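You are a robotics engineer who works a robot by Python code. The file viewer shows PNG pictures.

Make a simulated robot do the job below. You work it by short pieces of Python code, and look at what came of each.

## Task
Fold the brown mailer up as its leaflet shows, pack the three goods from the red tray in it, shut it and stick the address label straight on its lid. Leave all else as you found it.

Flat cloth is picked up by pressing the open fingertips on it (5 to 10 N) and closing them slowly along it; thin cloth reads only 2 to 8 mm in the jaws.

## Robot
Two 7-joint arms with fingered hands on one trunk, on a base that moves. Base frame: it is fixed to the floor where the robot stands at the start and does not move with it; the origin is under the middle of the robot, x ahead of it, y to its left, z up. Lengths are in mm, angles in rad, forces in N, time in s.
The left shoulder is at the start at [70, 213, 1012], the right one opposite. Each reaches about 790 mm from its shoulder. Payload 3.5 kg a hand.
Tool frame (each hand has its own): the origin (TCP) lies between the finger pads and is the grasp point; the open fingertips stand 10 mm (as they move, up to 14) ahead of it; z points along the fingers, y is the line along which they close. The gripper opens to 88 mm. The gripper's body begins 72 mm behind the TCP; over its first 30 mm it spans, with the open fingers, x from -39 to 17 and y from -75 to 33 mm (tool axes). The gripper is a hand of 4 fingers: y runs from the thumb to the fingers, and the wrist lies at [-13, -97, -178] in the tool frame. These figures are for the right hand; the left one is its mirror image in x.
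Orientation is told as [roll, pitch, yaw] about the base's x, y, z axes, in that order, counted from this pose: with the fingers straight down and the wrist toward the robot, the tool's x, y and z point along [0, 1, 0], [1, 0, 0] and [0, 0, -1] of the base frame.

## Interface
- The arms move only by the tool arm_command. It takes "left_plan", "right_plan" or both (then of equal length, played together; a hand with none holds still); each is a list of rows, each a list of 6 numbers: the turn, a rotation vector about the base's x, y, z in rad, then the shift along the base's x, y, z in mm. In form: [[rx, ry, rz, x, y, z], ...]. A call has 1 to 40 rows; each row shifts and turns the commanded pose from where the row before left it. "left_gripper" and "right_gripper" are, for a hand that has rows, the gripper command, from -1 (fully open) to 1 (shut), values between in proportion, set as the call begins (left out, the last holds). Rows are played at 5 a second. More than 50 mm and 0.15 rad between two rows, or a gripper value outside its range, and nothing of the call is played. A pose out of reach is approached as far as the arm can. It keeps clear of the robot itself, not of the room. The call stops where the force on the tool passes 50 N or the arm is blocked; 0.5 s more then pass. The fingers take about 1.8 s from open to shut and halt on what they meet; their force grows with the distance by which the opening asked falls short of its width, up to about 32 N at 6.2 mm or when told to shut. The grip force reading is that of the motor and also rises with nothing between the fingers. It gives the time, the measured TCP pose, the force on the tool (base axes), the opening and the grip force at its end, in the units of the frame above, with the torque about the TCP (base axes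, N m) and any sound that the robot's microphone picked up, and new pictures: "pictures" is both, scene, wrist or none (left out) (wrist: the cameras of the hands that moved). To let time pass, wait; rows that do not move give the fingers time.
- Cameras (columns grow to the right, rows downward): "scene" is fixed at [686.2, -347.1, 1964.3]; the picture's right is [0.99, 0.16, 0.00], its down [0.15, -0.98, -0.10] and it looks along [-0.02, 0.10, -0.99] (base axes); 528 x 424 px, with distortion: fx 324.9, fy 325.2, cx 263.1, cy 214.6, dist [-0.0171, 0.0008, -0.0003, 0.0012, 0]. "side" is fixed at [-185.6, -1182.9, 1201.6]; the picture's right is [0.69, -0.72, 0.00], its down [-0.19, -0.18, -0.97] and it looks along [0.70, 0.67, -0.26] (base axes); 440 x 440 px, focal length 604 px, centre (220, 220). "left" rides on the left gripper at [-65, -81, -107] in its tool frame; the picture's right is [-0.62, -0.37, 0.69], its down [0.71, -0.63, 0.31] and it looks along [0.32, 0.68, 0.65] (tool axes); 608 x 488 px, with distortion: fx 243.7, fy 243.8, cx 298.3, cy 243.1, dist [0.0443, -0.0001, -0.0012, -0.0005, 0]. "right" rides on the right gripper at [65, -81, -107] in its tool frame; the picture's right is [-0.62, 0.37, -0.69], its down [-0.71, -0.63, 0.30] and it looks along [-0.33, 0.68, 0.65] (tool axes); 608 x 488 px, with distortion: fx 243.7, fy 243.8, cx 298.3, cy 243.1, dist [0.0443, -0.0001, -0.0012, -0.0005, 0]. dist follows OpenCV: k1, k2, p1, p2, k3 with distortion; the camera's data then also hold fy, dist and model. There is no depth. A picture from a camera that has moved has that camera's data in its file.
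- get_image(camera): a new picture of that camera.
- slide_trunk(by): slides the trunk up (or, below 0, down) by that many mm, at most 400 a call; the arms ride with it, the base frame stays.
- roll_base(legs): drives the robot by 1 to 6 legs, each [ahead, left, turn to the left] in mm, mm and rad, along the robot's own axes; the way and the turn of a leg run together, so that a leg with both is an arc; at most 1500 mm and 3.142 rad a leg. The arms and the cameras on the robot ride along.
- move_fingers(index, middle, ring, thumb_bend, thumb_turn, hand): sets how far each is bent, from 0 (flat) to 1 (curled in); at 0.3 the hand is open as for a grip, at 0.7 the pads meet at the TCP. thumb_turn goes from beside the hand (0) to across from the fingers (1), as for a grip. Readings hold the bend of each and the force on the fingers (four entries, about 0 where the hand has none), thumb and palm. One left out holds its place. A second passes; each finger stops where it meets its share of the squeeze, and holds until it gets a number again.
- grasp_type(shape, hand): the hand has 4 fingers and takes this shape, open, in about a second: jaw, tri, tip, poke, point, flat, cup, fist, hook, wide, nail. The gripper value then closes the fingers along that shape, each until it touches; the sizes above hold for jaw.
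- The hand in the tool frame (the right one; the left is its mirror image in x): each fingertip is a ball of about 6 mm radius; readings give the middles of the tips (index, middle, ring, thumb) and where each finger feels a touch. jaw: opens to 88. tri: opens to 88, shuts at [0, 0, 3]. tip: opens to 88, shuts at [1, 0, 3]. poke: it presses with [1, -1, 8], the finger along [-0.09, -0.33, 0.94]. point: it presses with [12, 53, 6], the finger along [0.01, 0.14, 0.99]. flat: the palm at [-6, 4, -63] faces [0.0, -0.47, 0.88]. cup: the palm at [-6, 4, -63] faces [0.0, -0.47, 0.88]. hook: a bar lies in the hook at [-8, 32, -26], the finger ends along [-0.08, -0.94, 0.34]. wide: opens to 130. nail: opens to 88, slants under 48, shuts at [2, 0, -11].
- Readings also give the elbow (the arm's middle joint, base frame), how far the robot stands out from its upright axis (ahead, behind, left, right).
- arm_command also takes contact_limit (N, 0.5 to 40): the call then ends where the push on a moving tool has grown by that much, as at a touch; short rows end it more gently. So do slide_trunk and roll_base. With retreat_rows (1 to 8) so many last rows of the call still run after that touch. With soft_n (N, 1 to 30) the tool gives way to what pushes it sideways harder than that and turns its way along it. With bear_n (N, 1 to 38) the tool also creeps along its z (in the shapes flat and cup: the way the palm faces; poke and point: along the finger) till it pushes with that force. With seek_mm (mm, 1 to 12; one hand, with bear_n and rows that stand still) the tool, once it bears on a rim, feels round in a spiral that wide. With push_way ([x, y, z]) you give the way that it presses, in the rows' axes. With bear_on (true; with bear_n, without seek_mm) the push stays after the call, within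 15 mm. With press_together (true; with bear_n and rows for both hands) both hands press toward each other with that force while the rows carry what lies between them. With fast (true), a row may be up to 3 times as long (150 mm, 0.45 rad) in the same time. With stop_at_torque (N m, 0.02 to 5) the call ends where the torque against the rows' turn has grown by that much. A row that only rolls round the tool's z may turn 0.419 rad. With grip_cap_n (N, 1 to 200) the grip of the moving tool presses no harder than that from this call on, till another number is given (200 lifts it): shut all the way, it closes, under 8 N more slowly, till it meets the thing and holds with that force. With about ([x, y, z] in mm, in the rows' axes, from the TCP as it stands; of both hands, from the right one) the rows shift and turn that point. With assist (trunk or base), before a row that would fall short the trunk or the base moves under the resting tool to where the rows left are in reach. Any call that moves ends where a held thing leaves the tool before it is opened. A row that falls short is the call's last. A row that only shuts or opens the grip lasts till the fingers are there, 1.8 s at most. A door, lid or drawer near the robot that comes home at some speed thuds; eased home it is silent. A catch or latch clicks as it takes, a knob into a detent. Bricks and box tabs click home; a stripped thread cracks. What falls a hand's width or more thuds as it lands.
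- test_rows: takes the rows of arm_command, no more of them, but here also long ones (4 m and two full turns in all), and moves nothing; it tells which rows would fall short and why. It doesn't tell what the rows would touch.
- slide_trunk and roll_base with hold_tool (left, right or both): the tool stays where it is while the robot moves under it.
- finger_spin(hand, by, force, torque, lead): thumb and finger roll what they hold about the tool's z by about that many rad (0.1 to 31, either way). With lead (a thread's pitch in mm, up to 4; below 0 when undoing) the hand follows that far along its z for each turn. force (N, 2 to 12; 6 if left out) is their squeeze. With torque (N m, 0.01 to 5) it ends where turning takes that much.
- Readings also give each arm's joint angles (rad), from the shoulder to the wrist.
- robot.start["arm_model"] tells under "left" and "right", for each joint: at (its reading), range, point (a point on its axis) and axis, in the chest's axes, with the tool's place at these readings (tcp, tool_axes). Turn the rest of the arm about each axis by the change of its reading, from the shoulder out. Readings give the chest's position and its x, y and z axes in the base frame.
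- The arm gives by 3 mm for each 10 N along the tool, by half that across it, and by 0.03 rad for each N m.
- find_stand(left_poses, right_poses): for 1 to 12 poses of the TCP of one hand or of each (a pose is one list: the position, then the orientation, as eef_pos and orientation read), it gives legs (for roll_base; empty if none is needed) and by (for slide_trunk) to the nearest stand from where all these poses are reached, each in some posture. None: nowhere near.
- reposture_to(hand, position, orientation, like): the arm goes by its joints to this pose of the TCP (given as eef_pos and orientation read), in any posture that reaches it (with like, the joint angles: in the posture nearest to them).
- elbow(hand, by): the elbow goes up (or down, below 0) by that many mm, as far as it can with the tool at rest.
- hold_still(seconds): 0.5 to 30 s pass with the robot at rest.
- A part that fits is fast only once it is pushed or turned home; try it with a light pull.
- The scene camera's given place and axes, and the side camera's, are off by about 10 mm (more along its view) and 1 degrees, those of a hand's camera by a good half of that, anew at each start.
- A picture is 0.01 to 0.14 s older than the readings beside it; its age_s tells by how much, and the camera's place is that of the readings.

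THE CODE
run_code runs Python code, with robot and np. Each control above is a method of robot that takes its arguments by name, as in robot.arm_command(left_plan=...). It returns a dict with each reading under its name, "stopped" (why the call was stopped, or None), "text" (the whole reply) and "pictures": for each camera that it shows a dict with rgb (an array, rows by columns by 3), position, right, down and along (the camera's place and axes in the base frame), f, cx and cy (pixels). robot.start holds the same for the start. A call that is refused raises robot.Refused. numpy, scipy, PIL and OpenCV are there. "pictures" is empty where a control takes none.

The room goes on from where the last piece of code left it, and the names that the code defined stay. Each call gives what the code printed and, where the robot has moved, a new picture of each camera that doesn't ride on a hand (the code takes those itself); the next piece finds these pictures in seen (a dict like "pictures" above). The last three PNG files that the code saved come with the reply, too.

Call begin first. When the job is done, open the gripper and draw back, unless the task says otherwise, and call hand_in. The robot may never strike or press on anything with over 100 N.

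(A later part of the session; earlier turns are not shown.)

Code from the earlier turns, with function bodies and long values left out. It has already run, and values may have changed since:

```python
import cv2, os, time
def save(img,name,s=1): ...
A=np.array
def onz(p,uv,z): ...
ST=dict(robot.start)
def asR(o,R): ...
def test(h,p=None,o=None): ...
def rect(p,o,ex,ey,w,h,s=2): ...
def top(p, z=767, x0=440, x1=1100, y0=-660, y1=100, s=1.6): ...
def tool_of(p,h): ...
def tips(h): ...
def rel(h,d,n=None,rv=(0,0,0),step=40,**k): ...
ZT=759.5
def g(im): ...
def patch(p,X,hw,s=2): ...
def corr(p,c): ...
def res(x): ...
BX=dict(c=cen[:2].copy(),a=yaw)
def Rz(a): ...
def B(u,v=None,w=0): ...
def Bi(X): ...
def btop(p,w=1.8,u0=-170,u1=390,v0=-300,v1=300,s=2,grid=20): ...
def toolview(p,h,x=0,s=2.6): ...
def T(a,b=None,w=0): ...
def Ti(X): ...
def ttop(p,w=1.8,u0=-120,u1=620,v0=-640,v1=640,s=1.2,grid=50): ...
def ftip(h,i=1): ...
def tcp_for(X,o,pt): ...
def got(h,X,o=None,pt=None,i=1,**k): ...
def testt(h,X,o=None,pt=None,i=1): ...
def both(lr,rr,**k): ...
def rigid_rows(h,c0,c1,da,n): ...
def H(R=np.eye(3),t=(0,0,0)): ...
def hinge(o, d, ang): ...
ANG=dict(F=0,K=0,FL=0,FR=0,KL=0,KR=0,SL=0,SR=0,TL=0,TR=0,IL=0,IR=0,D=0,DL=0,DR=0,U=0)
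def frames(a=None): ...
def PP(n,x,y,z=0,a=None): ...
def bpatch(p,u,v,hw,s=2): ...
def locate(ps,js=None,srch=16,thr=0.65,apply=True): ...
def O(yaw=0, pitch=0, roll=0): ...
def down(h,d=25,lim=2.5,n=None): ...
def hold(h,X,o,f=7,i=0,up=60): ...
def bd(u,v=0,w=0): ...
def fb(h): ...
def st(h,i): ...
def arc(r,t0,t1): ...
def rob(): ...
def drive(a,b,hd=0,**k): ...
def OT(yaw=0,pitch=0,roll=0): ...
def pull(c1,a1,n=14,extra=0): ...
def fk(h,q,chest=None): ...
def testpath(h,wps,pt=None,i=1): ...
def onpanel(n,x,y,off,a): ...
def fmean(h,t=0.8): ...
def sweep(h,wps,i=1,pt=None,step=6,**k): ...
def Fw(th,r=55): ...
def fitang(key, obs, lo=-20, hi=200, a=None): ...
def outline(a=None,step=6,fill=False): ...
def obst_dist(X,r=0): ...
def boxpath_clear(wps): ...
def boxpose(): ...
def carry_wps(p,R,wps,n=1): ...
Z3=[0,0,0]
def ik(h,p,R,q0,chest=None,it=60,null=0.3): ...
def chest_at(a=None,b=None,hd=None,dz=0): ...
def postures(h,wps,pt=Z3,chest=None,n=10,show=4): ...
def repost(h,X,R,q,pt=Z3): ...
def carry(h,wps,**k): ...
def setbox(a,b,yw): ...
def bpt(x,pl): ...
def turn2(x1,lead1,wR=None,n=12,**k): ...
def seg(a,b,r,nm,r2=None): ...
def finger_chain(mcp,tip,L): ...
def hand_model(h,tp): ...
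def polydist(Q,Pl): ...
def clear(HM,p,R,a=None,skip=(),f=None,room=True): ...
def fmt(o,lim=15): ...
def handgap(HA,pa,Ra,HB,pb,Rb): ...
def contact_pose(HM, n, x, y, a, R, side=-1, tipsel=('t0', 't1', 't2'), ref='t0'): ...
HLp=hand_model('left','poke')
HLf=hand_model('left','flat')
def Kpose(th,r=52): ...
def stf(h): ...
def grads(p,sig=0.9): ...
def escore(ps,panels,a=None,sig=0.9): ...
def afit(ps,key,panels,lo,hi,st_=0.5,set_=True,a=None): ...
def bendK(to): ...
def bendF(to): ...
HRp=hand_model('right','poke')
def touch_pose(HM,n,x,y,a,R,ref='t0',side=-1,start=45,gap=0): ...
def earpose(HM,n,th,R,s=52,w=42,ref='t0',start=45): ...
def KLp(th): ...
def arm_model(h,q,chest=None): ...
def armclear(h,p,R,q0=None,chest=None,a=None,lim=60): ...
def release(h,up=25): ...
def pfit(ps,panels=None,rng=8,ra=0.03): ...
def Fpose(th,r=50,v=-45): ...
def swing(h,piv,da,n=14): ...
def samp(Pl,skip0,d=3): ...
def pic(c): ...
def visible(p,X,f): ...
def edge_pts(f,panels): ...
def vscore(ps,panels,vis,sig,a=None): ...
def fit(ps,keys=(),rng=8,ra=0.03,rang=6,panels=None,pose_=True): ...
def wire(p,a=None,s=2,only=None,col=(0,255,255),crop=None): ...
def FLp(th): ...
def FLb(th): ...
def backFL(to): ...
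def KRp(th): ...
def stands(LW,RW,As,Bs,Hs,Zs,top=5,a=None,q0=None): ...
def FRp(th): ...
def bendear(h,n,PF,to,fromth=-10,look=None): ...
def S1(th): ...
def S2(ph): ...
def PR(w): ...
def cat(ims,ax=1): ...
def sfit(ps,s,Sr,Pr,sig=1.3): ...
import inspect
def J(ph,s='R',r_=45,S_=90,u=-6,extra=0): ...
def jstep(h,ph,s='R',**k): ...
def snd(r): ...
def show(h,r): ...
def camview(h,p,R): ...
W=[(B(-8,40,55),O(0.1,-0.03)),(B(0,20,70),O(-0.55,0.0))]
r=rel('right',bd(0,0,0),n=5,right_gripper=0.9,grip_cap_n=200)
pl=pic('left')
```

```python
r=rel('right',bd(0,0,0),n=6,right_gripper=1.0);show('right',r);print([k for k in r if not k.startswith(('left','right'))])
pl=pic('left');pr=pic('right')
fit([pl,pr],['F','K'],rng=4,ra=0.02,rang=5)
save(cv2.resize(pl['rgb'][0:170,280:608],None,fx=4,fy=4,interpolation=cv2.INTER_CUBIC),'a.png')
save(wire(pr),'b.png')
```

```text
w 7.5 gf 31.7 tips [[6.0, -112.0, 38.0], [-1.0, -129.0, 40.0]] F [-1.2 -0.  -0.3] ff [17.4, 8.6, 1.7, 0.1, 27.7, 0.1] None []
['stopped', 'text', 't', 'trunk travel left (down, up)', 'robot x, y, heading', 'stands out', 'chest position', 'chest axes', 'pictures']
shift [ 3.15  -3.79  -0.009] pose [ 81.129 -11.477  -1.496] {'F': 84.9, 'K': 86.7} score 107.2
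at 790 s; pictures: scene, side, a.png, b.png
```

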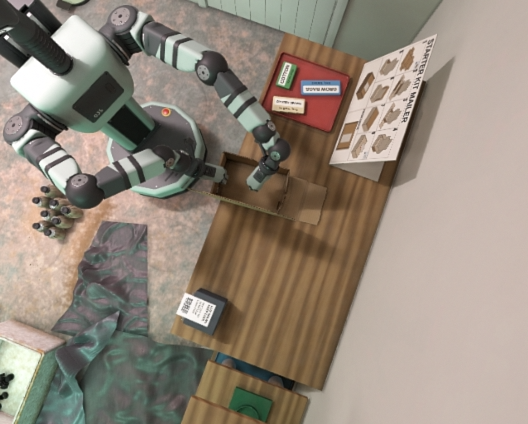

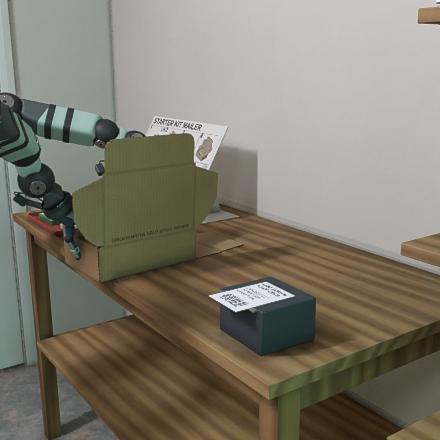

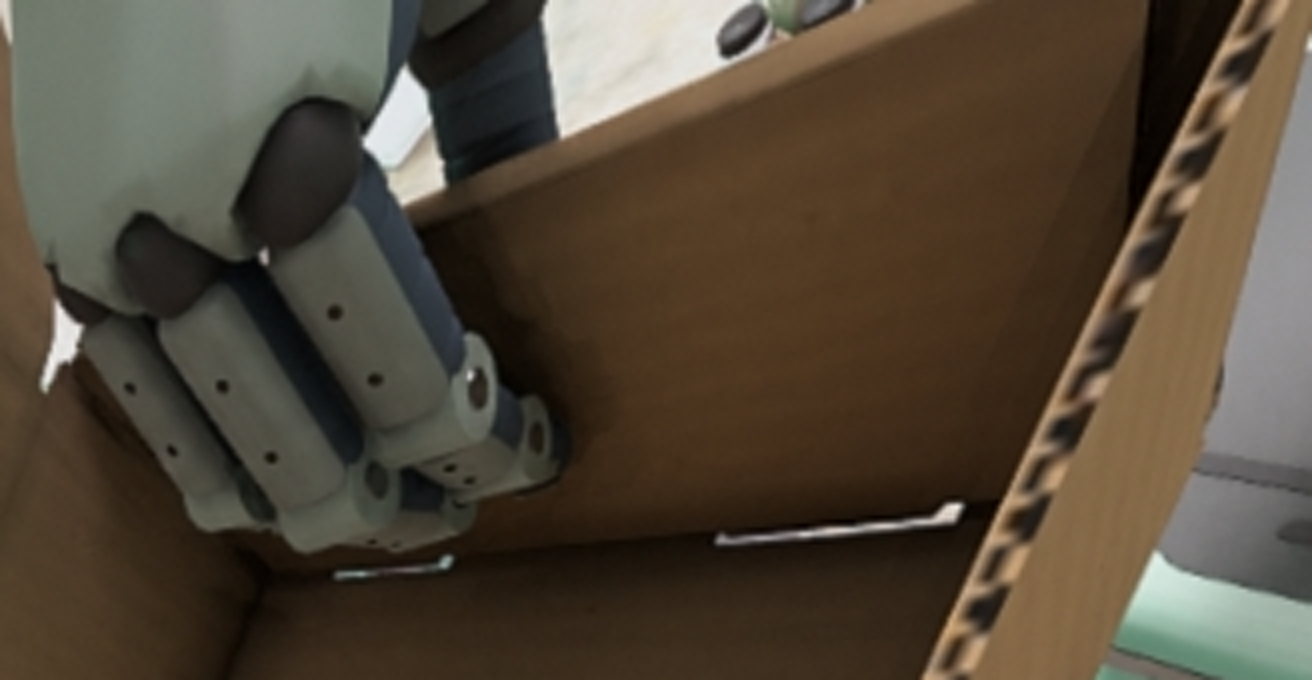

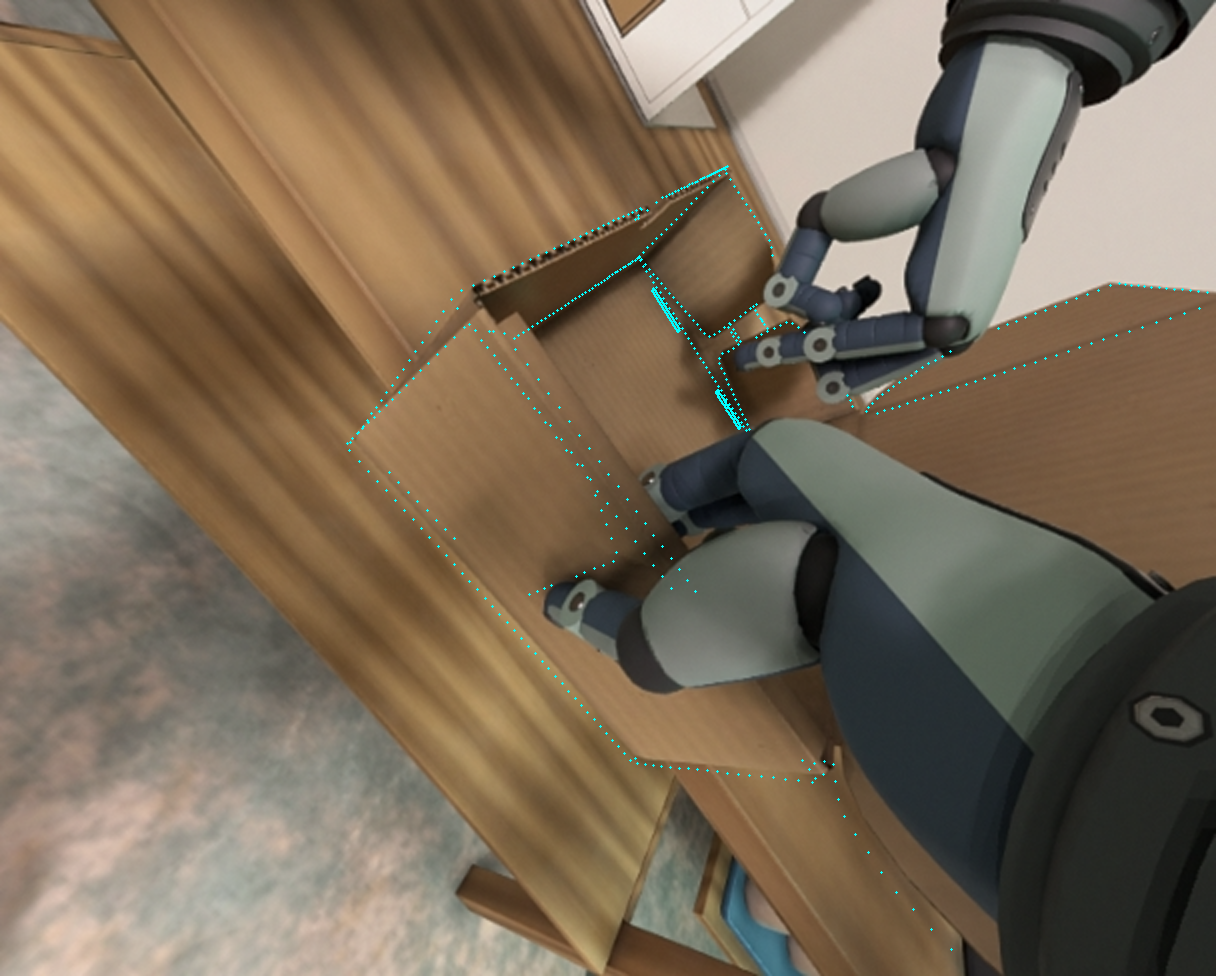

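```python
print({k:ST[k] for k in ST if not k.startswith(('left_','right_')) and k!='text' and not k.startswith('stopped in')})
r=rel('right',bd(0,0,-2),n=4);show('right',r)
r=rel('right',bd(0,0,0),n=6,right_gripper=0.72);show('right',r)
pl=pic('left')
save(cv2.resize(pl['rgb'][0:170,280:608],None,fx=4,fy=4,interpolation=cv2.INTER_CUBIC),'a.png')
```

```text
{'stopped': None, 't': 789.7, 'trunk travel left (down, up)': [-612.0, 228.0], 'robot x, y, heading': [30.4, 91.7, -0.574], 'stands out': [687.0, 265.0, 341.0, 278.0], 'chest position': [35.5, 87.8, 1050.0], 'chest axes': [[0.8416, -0.54, -0.0042], [0.54, 0.8416, -0.0007], [0.004, -0.0017, 1.0]], 'pictures': {'scene': {'position': array([ 686.2, -347.1, 1964.3]), 'right': array([0.988, 0.156, 0.   ]), 'down': array([ 0.155, -0.983, -0.101]), 'along': array([-0.016,  0.1  , -0.995]), 'f': 324.9, 'cx': 263.1, 'cy': 214.6, 'fy': 325.2, 'dist': array([-0.017,  0.001, -0.   ,  0.001,  0.   ]), 'model': 'radial', 'age_s': 0.079, 'rgb': array([[[150, 141, 136],
        [153, 144, 139],
        [159, 151, 146],
        ...,
        [192, 178, 169],
        [192, 178, 169],
        [192, 177, 168]],

       [[155, 146, 141],
        [158, 149, 143],
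        [162, 154, 148],
        ...,
        [191, 176, 167],
        [191, 177, 168],
        [194, 179, 169]],

       [[155, 146, 141],
        [156, 147, 142],
        [160, 151, 146],
        ...,
        [191, 177, 169],
        [192, 178, 170],
        [193, 179, 170]],

       ...,

       [[214, 201, 192],
        [216, 203, 194],
        [214, 201, 193],
        ...,
        [199, 184, 175],
        [199, 184, 174],
        [199, 184, 174]],

       [[215, 202, 193],
        [217, 204, 195],
        [215, 201, 193],
        ...,
        [198, 184, 174],
        [198, 184, 174],
        [198, 184, 174]],

       [[213, 199, 191],
        [216, 203, 194],
        [219, 206, 197],
        ...,
        [198, 184, 174],
        [198, 184, 174],
        [198, 183, 174]]], shape=(424, 528, 3), dtype=uint8)}, 'right': {'position': array([ 231.4, -398.8, 1061.1]), 'right': array([ 0.368, -0.621,  0.692]), 'down': array([-0.631, -0.713, -0.304]), 'along': array([ 0.682, -0.325, -0.655]), 'f': 243.7, 'cx': 298.3, 'cy': 243.1, 'fy': 243.8, 'dist': array([ 0.044, -0.   , -0.001, -0.001,  0.   ]), 'model': 'radial', 'age_s': 0.032, 'rgb': array([[[174, 138,  97],
        [171, 135,  94],
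        [167, 131,  91],
        ...,
        [210, 198, 187],
        [209, 197, 187],
        [210, 198, 189]],

       [[177, 141, 100],
        [174, 138,  96],
        [170, 134,  94],
        ...,
        [209, 197, 186],
        [209, 197, 187],
        [210, 199, 189]],

       [[178, 141, 100],
        [175, 137,  96],
        [174, 136,  96],
        ...,
        [209, 196, 186],
        [210, 197, 187],
        [209, 197, 187]],

       ...,

       [[210, 192, 175],
        [213, 196, 178],
        [215, 198, 179],
        ...,
        [ 33,  33,  30],
        [ 32,  33,  30],
        [ 32,  33,  30]],

       [[218, 198, 181],
        [219, 201, 182],
        [218, 200, 181],
        ...,
        [ 32,  34,  30],
        [ 32,  33,  30],
        [ 32,  34,  30]],

       [[221, 200, 182],
        [223, 202, 184],
        [222, 203, 184],
        ...,
        [ 31,  33,  30],
        [ 31,  33,  30],
        [ 31,  34,  30]]], shape=(488, 608, 3), dtype=uint8)}, 'left': {'position': array([ 481.6,  -85.6, 1165.2]), 'right': array([-0.369, -0.618, -0.694]), 'down': array([-0.63 ,  0.715, -0.303]), 'along': array([ 0.684,  0.326, -0.653]), 'f': 243.7, 'cx': 298.3, 'cy': 243.1, 'fy': 243.8, 'dist': array([ 0.044, -0.   , -0.001, -0.001,  0.   ]), 'model': 'radial', 'age_s': 0.017, 'rgb': array([[[209, 197, 190],
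        [208, 196, 189],
        [207, 195, 188],
        ...,
        [143, 115,  80],
        [143, 114,  79],
        [141, 113,  78]],

       [[208, 196, 190],
        [209, 196, 190],
        [208, 196, 190],
        ...,
        [139, 111,  76],
        [139, 111,  77],
        [139, 111,  77]],

       [[209, 197, 191],
        [209, 197, 191],
        [209, 198, 192],
        ...,
        [138, 111,  77],
        [145, 118,  84],
        [157, 130,  96]],

       ...,

       [[ 32,  37,  33],
        [ 32,  37,  33],
        [ 33,  38,  34],
        ...,
        [ 81,  70,  60],
        [ 82,  70,  61],
        [ 81,  69,  60]],

       [[ 31,  37,  33],
        [ 32,  37,  34],
        [ 32,  37,  33],
        ...,
        [ 80,  69,  60],
        [ 81,  68,  59],
        [ 80,  67,  57]],

       [[ 32,  38,  33],
        [ 31,  37,  33],
        [ 33,  38,  34],
        ...,
        [ 80,  69,  60],
        [ 80,  68,  59],
        [ 81,  68,  58]]], shape=(488, 608, 3), dtype=uint8)}, 'side': {'position': array([ -185.6, -1182.9,  1201.6]), 'right': array([ 0.691, -0.723,  0.   ]), 'down': array([-0.187, -0.179, -0.966]), 'along': array([ 0.698,  0.667, -0.259]), 'f': 604.4, 'cx': 220.0, 'cy': 220.0, 'age_s': 0.107, 'rgb': array([[[168, 176, 174],
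        [166, 174, 172],
        [165, 173, 170],
        ...,
        [237, 240, 249],
        [236, 242, 251],
        [235, 242, 252]],

       [[168, 176, 173],
        [166, 174, 171],
        [167, 174, 171],
        ...,
        [237, 239, 245],
        [236, 240, 248],
        [233, 239, 247]],

       [[167, 175, 173],
        [167, 175, 172],
        [165, 174, 170],
        ...,
        [127, 126, 129],
        [115, 116, 120],
        [ 78,  80,  85]],

       ...,

       [[110, 112, 110],
        [111, 114, 112],
        [116, 120, 117],
        ...,
        [134, 119,  84],
        [132, 117,  82],
        [132, 118,  81]],

       [[110, 114, 111],
        [115, 119, 116],
        [119, 124, 121],
        ...,
        [133, 118,  83],
        [133, 119,  83],
        [132, 118,  82]],

       [[112, 117, 115],
        [117, 122, 120],
        [115, 119, 117],
        ...,
        [128, 113,  78],
        [130, 115,  80],
        [133, 118,  82]]], shape=(440, 440, 3), dtype=uint8)}}, 'arm_model': {'left': {'at': [2.62585, -0.17069, 0.77475, 1.19101, 0.86272, -0.6737, -0.12479], 'range': [[-1.15192, 2.96706], [-0.40143, 2.56563], [-2.56563, 2.56563], [0.03491, 2.51327], [-1.46608, 1.46608], [-2.00713, 2.00713], [-3.00197, 3.00197]], 'point': [[67.7, 146.9, 0.1], [67.7, 214.4, 0.0], [110.6, 199.5, 76.0], [226.9, 144.7, 240.3], [389.7, -8.3, 245.4], [459.5, -2.7, 227.4], [492.8, -2.8, 183.6]], 'axis': [[0.0, -1.0, 0.0015], [-0.871, 0.0007, 0.4912], [-0.4841, 0.1686, -0.8586], [0.6689, 0.7039, -0.2389], [0.2405, 0.0992, 0.9656], [0.0992, -0.9921, 0.0772], [-0.6046, 0.0016, 0.7965]], 'slides': [False, False, False, False, False, False, False], 'tcp': [557.0, -15.6, 49.9], 'tool_axes': [[0.0, 1.0, -0.0019], [1.0, 0.0, 0.0035], [0.0035, -0.0019, -1.0]]}, 'right':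 {'at': [2.96322, 0.10088, -1.32226, 2.15601, -0.8765, -0.43965, -0.74997], 'range': [[-1.15192, 2.96706], [-0.40143, 2.56563], [-2.56563, 2.56563], [0.03491, 2.51327], [-1.46608, 1.46608], [-2.00713, 2.00713], [-3.00197, 3.00197]], 'point': [[67.7, -143.9, 0.5], [67.7, -211.4, 0.6], [83.1, -220.1, 87.4], [125.7, -268.5, 285.7], [153.7, -452.4, 161.8], [211.2, -473.4, 123.3], [244.4, -473.5, 79.5]], 'axis': [[0.0, -1.0, 0.0015], [0.9845, -0.0003, -0.1753], [0.1744, -0.0992, 0.9797], [0.9586, 0.2445, -0.1459], [-0.2697, 0.6156, -0.7405], [-0.5432, -0.7322, -0.4109], [0.6048, -0.0018, -0.7964]], 'slides': [False, False, False, False, False, False, False], 'tcp': [308.7, -461.2, -54.2], 'tool_axes': [[0.0005, 1.0, -0.0019], [1.0, -0.0004, 0.0037], [0.0037, -0.0019, -1.0]]}}, "left joints allow a turn about the tool's z of": [0.175, -2.618], "right joints allow a turn about the tool's z of": [0.873, -2.094], 'left hand out of reach, approached as far as the arm can': 'row 4 (row 4: joint 4 at its end (1 is at the shoulder); short by 35.0 mm and 0.035 rad)', 'right hand out of reach, approached as far as the arm can': 'row 3 (row 3: joint 4, 5 at its end (1 is at the shoulder); short by 5.0 mm and 0.0 rad)'}
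w 6.7 gf 31.9 tips [[5.0, -109.0, 36.0], [-4.0, -125.0, 37.0]] F [0.1 0.2 0.2] ff [17.5, 7.9, 2.8, 0.1, 27.7, 0.0] None []
w 12.0 gf 2.8 tips [[4.0, -106.0, 36.0], [-3.0, -127.0, 38.0]] F [-0.2  0.9 -0.4] ff [1.1, 0.5, 0.5, 0.0, 1.8, 0.1] None ['heard: click, click']
at 793 s; pictures: scene, side, a.png
```

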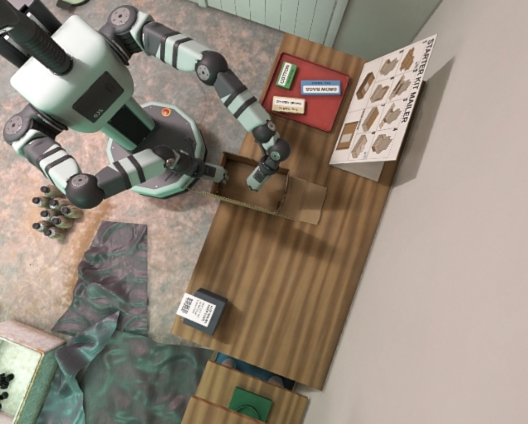

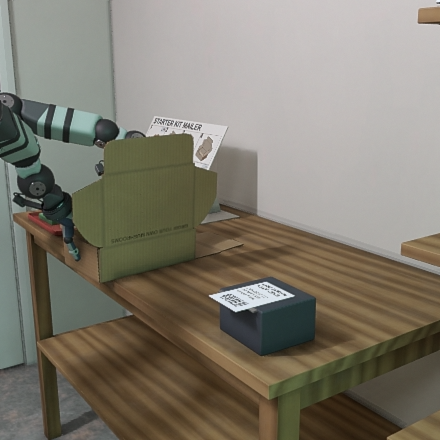

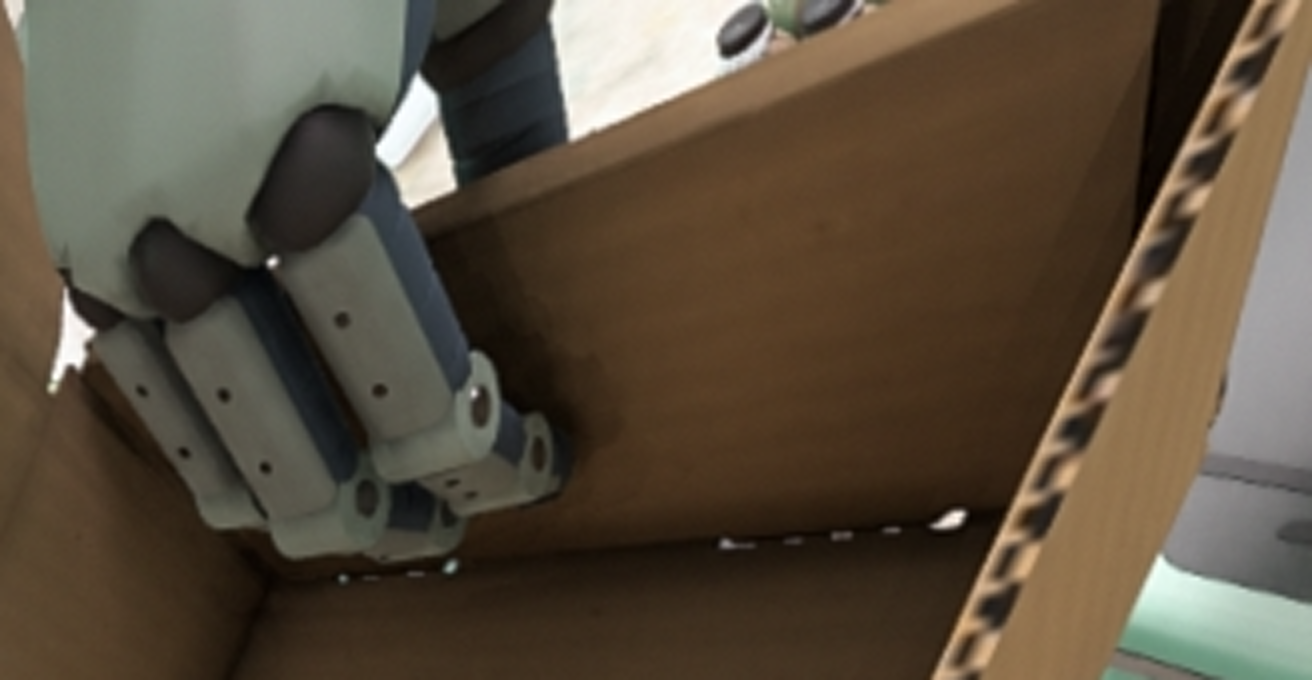

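```python
ST.pop('pictures',None)
def upd(r):
    for k,v in r.items():
        if k!='pictures': ST[k]=v
    if r.get('heard'): print('   >> HEARD',r['heard'],'t',r['t'])
    return r
r=rel('right',bd(0,0,0),n=6,right_gripper=0.35);show('right',r)
pl=pic('left');pr=pic('right')
ANG.update(SR=90,TR=90,IR=90,FR=90,KR=90)
fit([pl,pr],['F','K','SR'],rng=5,ra=0.03,rang=5)
save(wire(pl),'a.png');save(wire(pr),'b.png')
```

```text
w 28.7 gf 0.0 tips [[3.0, -96.0, 35.0], [-1.0, -139.0, 36.0]] F [-0.1 -0.9 -0.1] ff [0.1, 0.1, 0.0, 0.0, 0.0, 0.0] None []
shift [-1.4    0.712  0.001] pose [ 81.735 -10.028  -1.495] {'F': 85.5, 'K': 86.8, 'SR': 89.4} score 98.9
at 795 s; pictures: scene, side, a.png, b.png
```

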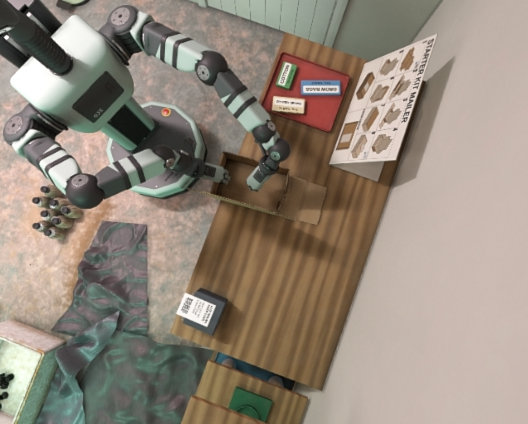

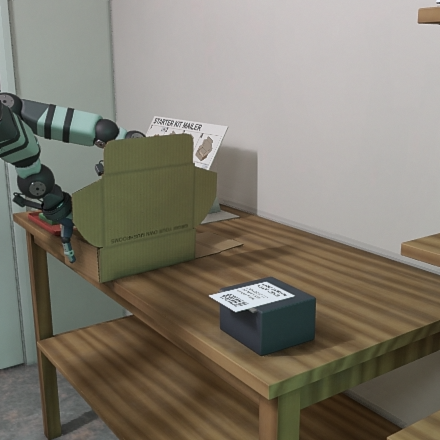

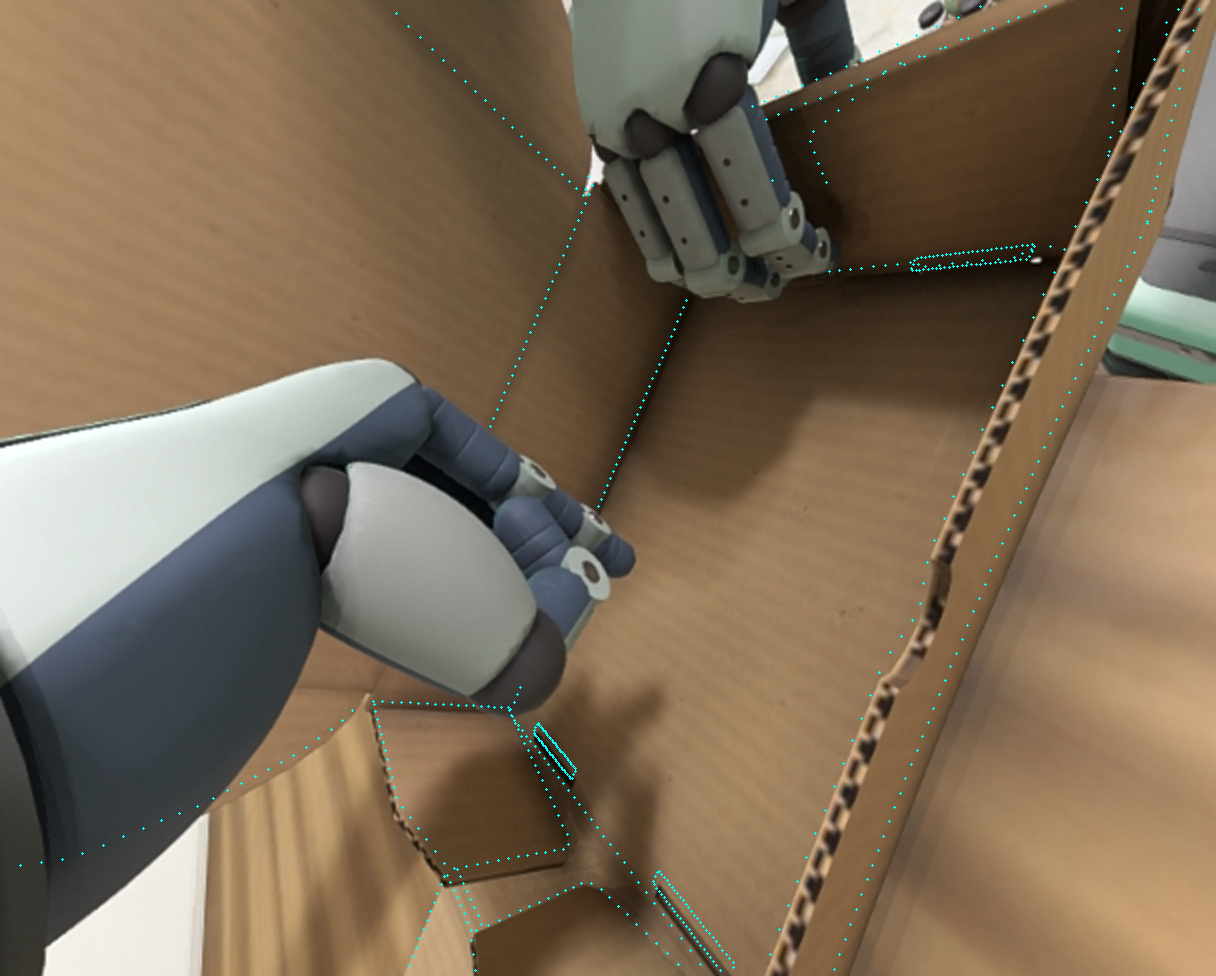

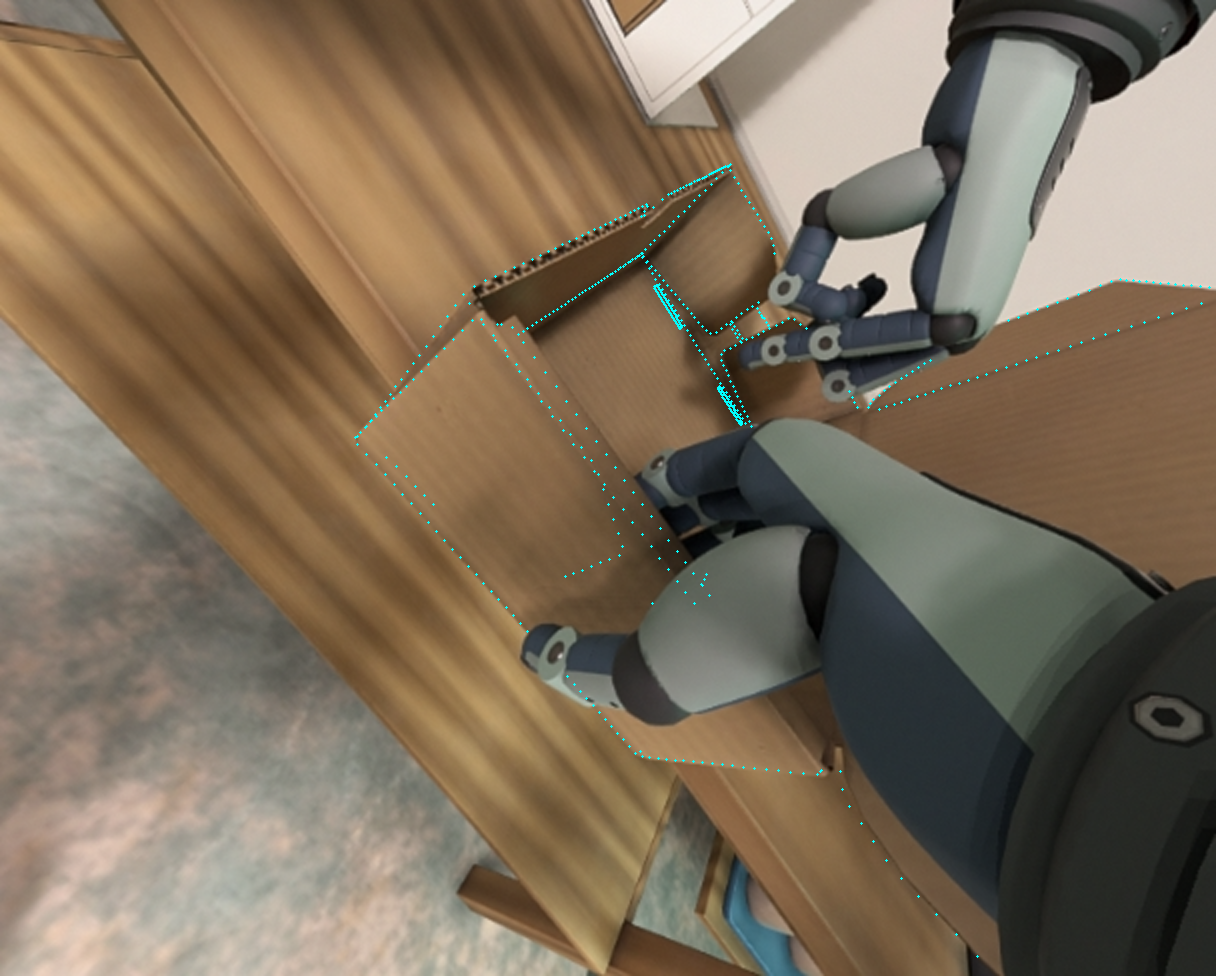

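```python
bp0=boxpose().copy();print(bp0,rob(),ST['right_joint angles'],ST['left_joint angles'])
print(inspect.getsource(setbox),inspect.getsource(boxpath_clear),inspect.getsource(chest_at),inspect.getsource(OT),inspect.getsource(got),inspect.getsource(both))
PV=B(30,0,0)
def boxat(da):
    setbox(*bp0);c=PV+Rz(da)@(B(0,0)-PV);BX['c']=c[:2];BX['a']+=da
HRq=hand_model('right',[[5,10,3],[-9,10,3],[-23,10,0],[0,-10,3]])
qR=ST['right_joint angles'];qL=ST['left_joint angles']
for da in (0,0.3,0.6,0.9,1.2,1.5,1.8):
    boxat(da)
    pL_=B(30,0,10);RL_=OT(-0.85,-0.1)
    pR_=B(-25,-118,48);RR_=O(1.571-0.25*da,0)
    qR,e,m,_=ik('right',pR_,RR_,qR,it=30)
    print(da,boxpose().round(2),'L',fmt(clear(HLp,pL_,RL_,skip=('t0',)),25),'|',armclear('left',pL_,RL_),'| R',fmt(clear(HRq,pR_,RR_,skip=('t0','t1','t2','t3')),8),round(e),round(m,2),qR.round(1),handgap(HLp,pL_,RL_,HRq,pR_,RR_)[0])
setbox(*bp0)
```

```text
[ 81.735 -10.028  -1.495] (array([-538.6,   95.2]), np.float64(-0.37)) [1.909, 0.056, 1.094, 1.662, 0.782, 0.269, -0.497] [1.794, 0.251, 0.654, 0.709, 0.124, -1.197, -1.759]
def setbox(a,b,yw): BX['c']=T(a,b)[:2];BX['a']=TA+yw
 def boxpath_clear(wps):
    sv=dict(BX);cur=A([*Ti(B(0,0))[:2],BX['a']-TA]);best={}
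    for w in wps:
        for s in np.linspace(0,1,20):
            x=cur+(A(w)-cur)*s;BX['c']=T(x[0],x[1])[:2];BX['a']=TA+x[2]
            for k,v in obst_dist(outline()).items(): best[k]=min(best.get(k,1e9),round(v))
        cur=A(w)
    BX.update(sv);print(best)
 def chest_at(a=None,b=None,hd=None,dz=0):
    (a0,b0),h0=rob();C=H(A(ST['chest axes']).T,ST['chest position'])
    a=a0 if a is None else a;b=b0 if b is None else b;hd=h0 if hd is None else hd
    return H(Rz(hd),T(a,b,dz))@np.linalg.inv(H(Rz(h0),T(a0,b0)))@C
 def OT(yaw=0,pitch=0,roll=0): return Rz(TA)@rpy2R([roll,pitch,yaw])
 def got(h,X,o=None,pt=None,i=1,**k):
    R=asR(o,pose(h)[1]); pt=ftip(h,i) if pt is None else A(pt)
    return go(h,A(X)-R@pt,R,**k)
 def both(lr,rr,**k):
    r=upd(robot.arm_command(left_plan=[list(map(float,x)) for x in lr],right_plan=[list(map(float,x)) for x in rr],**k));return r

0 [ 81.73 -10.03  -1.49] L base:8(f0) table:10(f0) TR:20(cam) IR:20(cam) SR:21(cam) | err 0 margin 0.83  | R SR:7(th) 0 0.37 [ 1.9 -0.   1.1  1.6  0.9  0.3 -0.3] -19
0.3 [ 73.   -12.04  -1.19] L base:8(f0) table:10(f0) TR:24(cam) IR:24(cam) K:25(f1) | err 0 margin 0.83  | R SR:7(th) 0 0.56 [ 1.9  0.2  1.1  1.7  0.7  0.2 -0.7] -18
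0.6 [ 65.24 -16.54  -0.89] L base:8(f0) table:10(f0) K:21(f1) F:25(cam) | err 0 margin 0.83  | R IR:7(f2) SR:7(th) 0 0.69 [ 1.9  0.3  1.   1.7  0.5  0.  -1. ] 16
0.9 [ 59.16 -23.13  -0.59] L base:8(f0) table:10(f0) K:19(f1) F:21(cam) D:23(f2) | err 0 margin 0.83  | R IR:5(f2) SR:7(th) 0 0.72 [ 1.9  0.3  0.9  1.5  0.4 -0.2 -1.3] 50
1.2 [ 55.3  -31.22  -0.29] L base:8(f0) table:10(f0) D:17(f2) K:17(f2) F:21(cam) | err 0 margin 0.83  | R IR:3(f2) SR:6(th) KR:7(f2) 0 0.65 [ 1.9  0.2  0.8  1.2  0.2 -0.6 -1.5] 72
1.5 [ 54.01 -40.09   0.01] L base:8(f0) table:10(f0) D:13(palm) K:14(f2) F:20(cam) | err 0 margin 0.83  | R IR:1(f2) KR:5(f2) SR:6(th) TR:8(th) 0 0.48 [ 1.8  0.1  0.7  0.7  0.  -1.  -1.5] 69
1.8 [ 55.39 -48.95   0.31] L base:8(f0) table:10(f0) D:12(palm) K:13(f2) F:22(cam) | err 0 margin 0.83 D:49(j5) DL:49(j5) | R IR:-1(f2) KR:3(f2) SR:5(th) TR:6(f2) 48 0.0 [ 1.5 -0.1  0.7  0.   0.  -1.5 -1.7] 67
at 795 s; pictures: none, as the robot has not moved
```

```python
def S1L(th):
    al=min(max(th,0),35)*0.35;a=dict(SL=th,TL=al,IL=al,KL=np.clip(th,81,90),FL=np.clip(th,81,90))
    R=O(np.interp(th,[0,30,60,90],[-0.85,-1.05,-1.25,-1.45]),np.interp(th,[0,30,60,90],[-0.68,-0.6,-0.4,-0.2]))
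    return touch_pose(HLf,'IL',45,np.interp(th,[0,60,90],[25,15,5]),a,R,ref='t1',start=70),R,a
def S2L(ph):
    a=dict(SL=90,TL=ph/2,IL=ph/2,KL=90,FL=90);R=O(np.interp(ph,[25,70],[-1.45,-1.571]),np.interp(ph,[25,110],[-0.2,0.05]))
    return touch_pose(HLf,'IL',45,np.interp(ph,[25,70],[5,0]),a,R,ref='t1',start=60),R,a
boxat(1.8)
Rh=O(0.45,-0.1);Xh=B(10,-50,10)
LW=[S1L(t) for t in(-8,0,30,60,90)]+[S2L(p) for p in(55,85)]+[J(p,'L')[:3] for p in(92,135,180)]
for w in LW: print(Bi(w[0]).round(),fmt(clear(HLf,*w),25),handgap(HLf,w[0],w[1],HRp,Xh,Rh))
print('hold',fmt(clear(HRp,Xh,Rh,skip=('t0',)),30))
RW=[(Xh,Rh)]
for da in (1.8,1.25,0.7):
    boxat(da);RW.append((B(-6,-118,40),O(1.571-0.25*da,0),dict()))
boxat(1.8)
out=stands(LW[:1]+LW[2:5]+LW[6:8]+LW[-1:],RW[:1],[-560,-480,-400],[-60,20,100],[-0.4,-0.15,0.1],[0,60],top=8)
setbox(*bp0)
```

```text
[-71. 284. -97.] IL:0(f1) (281, np.str_('t0'), np.str_('f0'))
[-71. 286. -75.] IL:0(f1) (280, np.str_('t0'), np.str_('f0'))
[-60. 277.   9.] IL:0(t0) (243, np.str_('t0'), np.str_('cam'))
[-48. 242.  65.] IL:-0(t1) (194, np.str_('t0'), np.str_('cam'))
[-24. 192.  91.] IL:0(t1) (140, np.str_('t1'), np.str_('palm'))
[-14. 173.  86.] IL:0(t1) (115, np.str_('t1'), np.str_('palm'))
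[ -9. 163.  72.] IL:-0(t1) (99, np.str_('t1'), np.str_('palm'))
[ -6. 103.  77.]  (58, np.str_('t1'), np.str_('palm'))
[ -6. 105.  50.]  (43, np.str_('t1'), np.str_('palm'))
[ -6. 119.  32.] TL:15(th) IL:15(th) SL:18(th) FL:21(th) (58, np.str_('t1'), np.str_('f0'))
hold base:8(f0) table:10(f0) F:27(cam) IR:28(palm) TR:28(palm)
0.45 (-560, -60, 0.1, 0, {'left': np.float64(0.45), 'right': np.float64(0.73)}, 50) {'left': array([ 1.3,  0.9,  0.6,  1.6, -1. ,  0.1, -1.8]), 'right': array([ 1.9,  0.3,  0.6,  1.4,  0.1, -0.1, -0.9])}
0.43 (-560, 20, 0.1, 0, {'left': np.float64(0.43), 'right': np.float64(0.9)}, 50) {'left': array([ 1.2,  0.8,  0.6,  1.7, -1. ,  0.3, -1.9]), 'right': array([ 2. ,  0.5,  0.5,  1.4, -0. , -0.1, -1.1])}
0.37 (-560, -60, 0.1, 60, {'left': np.float64(0.37), 'right': np.float64(0.7)}, 50) {'left': array([ 1. ,  0.8,  0.7,  1.3, -1.1,  0. , -1.7]), 'right': array([ 1.8,  0.3,  0.6,  1.3, -0. , -0. , -1. ])}
0.37 (-480, -60, 0.1, 0, {'left': np.float64(0.37), 'right': np.float64(0.73)}, 50) {'left': array([ 1.1,  1.1,  0.6,  1.8, -1.1, -0. , -2.1]), 'right': array([ 2. ,  0.4,  0.6,  1.8,  0.1,  0.2, -1. ])}
0.36 (-560, 20, 0.1, 60, {'left': np.float64(0.36), 'right': np.float64(0.86)}, 50) {'left': array([ 1. ,  0.6,  0.6,  1.4, -1.1,  0.2, -1.8]), 'right': array([ 1.8,  0.5,  0.5,  1.3, -0.1, -0.1, -1.1])}
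0.34 (-560, 100, 0.1, 0, {'left': np.float64(0.34), 'right': np.float64(0.99)}, 50) {'left': array([ 1.2,  0.6,  0.6,  1.8, -1.1,  0.5, -2. ]), 'right': array([ 2. ,  0.6,  0.4,  1.4, -0.1, -0.3, -1.2])}
0.32 (-560, -60, -0.15, 0, {'left': np.float64(0.32), 'right': np.float64(0.38)}, 50) {'left': array([ 1.1,  1.2,  0.6,  1.7, -1.1,  0. , -1.9]), 'right': array([ 1.8, -0. ,  0.7,  1. ,  0.1, -0.3, -1. ])}
0.32 (-480, -60, 0.1, 60, {'left': np.float64(0.32), 'right': np.float64(0.8)}, 50) {'left': array([ 0.9,  1. ,  0.7,  1.6, -1.1, -0. , -2. ]), 'right': array([ 1.9,  0.4,  0.5,  1.7,  0. ,  0.2, -1. ])}
at 795 s; pictures: none, as the robot has not moved
```

```python
R1=O(-0.25,-0.1)
for da in (0,0.4,0.75):
    boxat(da);print(fmt(clear(HLp,B(30,0,10),R1,skip=('t0',)),25),handgap(HLp,B(30,0,10),R1,HRq,B(-2,-118,38),O(1.571)),armclear('left',B(30,0,10),R1))
setbox(*bp0)
if testpath('left',[(B(28,0,50),R1),(B(28,0,8),R1)],i=0):
    hold('left',B(28,0,0),R1,f=4,up=55)
    r=rel('right',[0,0,0],n=6,right_gripper=1,grip_cap_n=10);show('right',r)
    pv=tips('left')[0].copy();pv[2]=ZT
    for k in range(3):
        swing('right',pv,0.25,n=8);stf('right');stf('left')
    pl=pic('left');pr=pic('right');ps_=pic('scene')
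    fit([pl,pr,ps_],[],rng=10,ra=0.08);fit([pl,pr],['F','K'],rng=4,ra=0.02,rang=4)
    save(wire(ps_,s=4,crop=(150,90,350,260)),'a.png')
```

```text
base:8(f0) table:10(f0) K:19(f1) F:21(cam) D:23(f2) (64, np.str_('palm'), np.str_('f2')) err 0 margin 0.70 
base:8(f0) table:10(f0) D:16(f2) K:16(f2) F:21(cam) (60, np.str_('f0'), np.str_('f2')) err 0 margin 0.70 
base:8(f0) table:10(f0) D:12(palm) K:13(f2) F:21(cam) (56, np.str_('f0'), np.str_('f2')) err 0 margin 0.70 
left every row is in reach
left holds [28.312  1.019 10.867] [-0.2, 0.2, 3.4] None
w 6.1 gf 9.3 tips [[8.0, -111.0, 36.0], [-2.0, -129.0, 38.0]] F [-0.1  1.7  0.1] ff [5.7, 3.4, 1.4, 0.0, 8.2, 0.1] None []
r F [-1.5  0.9 -0.1] ff [5.3, 3.1, 0.8, 0.0, 9.7, 0.0]
l F [1.4 0.1 4.2] ff [4.0, 0.1, 0.1, 0.1, 0.0, 0.0]
r F [-0.8  0.1  0.7] ff [6.4, 2.8, 0.0, 0.0, 9.6, 0.1]
l F [0.3 0.1 3.7] ff [4.2, 0.1, 0.1, 0.1, 0.0, 0.0]
r F [-0.1 -0.1  0.3] ff [6.6, 2.9, 0.0, 0.1, 9.6, 0.1]
l F [ 0.5 -0.3  4. ] ff [4.2, 0.0, 0.0, 0.0, 0.1, 0.0]
shift [-5.875 -5.4   -0.014] pose [ 54.289 -19.887  -0.759] {} score 111.5
shift [ 2.33  -4.57   0.013] pose [ 52.835 -24.806  -0.746] {'F': 80.4, 'K': 95.2} score 43.0
at 810 s; pictures: scene, side, a.png
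```

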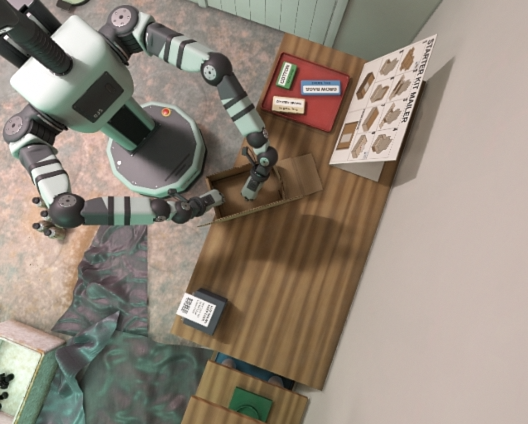

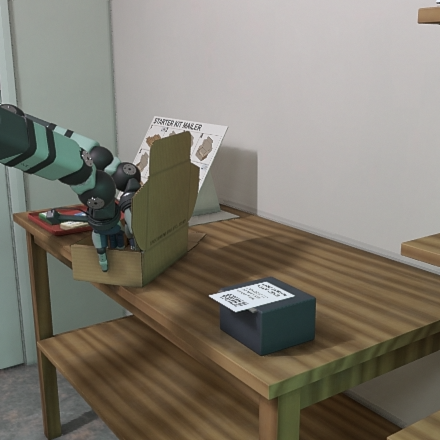

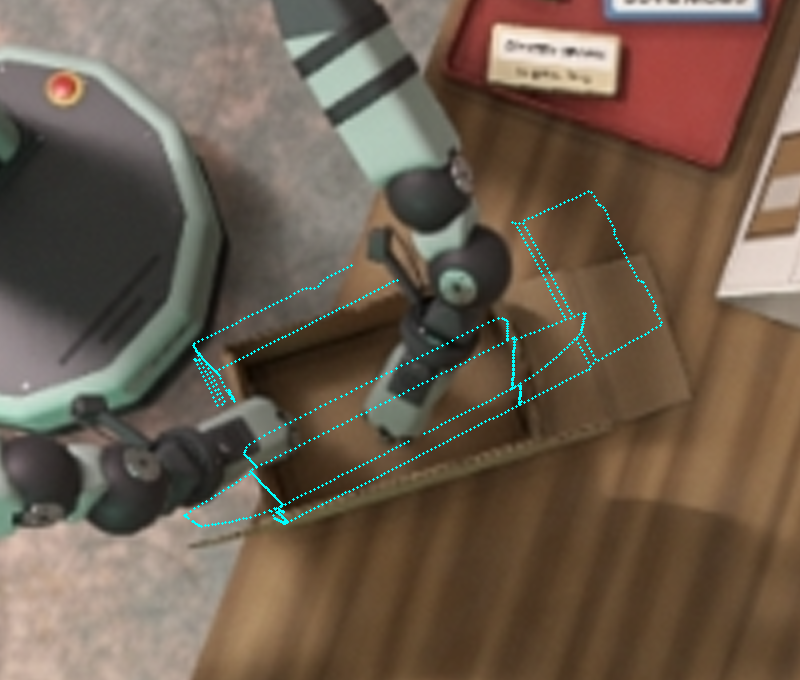

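```python
def from2(X1,X2,uv1,uv2):
    d=(X2-X1)[:2];e=A(uv2,float)-A(uv1,float);an=np.arctan2(d[1],d[0])-np.arctan2(e[1],e[0])
    BX['a']=an;m=(A(uv1,float)+A(uv2,float))/2;BX['c']=((X1+X2)/2-Rz(an)@A([m[0],m[1],0]))[:2];print(boxpose(),np.linalg.norm(d).round(),np.linalg.norm(e).round())
X1=onz(ps_,(150+644/4-.4,90+255/4-.4),ZT+1);X2=onz(ps_,(150+692/4-.4,90+400/4-.4),ZT+1)
from2(X1,X2,(-72,274),(72,274))
ANG.update(F=85.5,K=86.8)
fit([pl,pr,ps_],[],rng=8,ra=0.05);fit([pl,pr],['F','K'],rng=3,ra=0.015,rang=3)
save(wire(ps_,s=4,crop=(150,90,350,260)),'a.png');save(wire(pl,s=1.5),'b.png')
print(Bi(tips('left')[0]),Bi(tips('right')))
```

```text
[ 79.983 -39.682  -0.918] 144.0 144.0
shift [-4.36  -0.4   -0.018] pose [ 77.018 -36.46   -0.937] {} score 195.7
shift [-1.462 -0.037  0.005] pose [ 76.121 -35.304  -0.932] {'F': 87.0, 'K': 86.1} score 87.6
[10.233  1.694  9.381] [[  -8.712 -109.416   35.978]
 [   5.886 -110.007   35.894]
 [  19.167 -106.172   38.683]
 [  -0.004 -127.535   36.869]]
at 810 s; pictures: a.png, b.png
```

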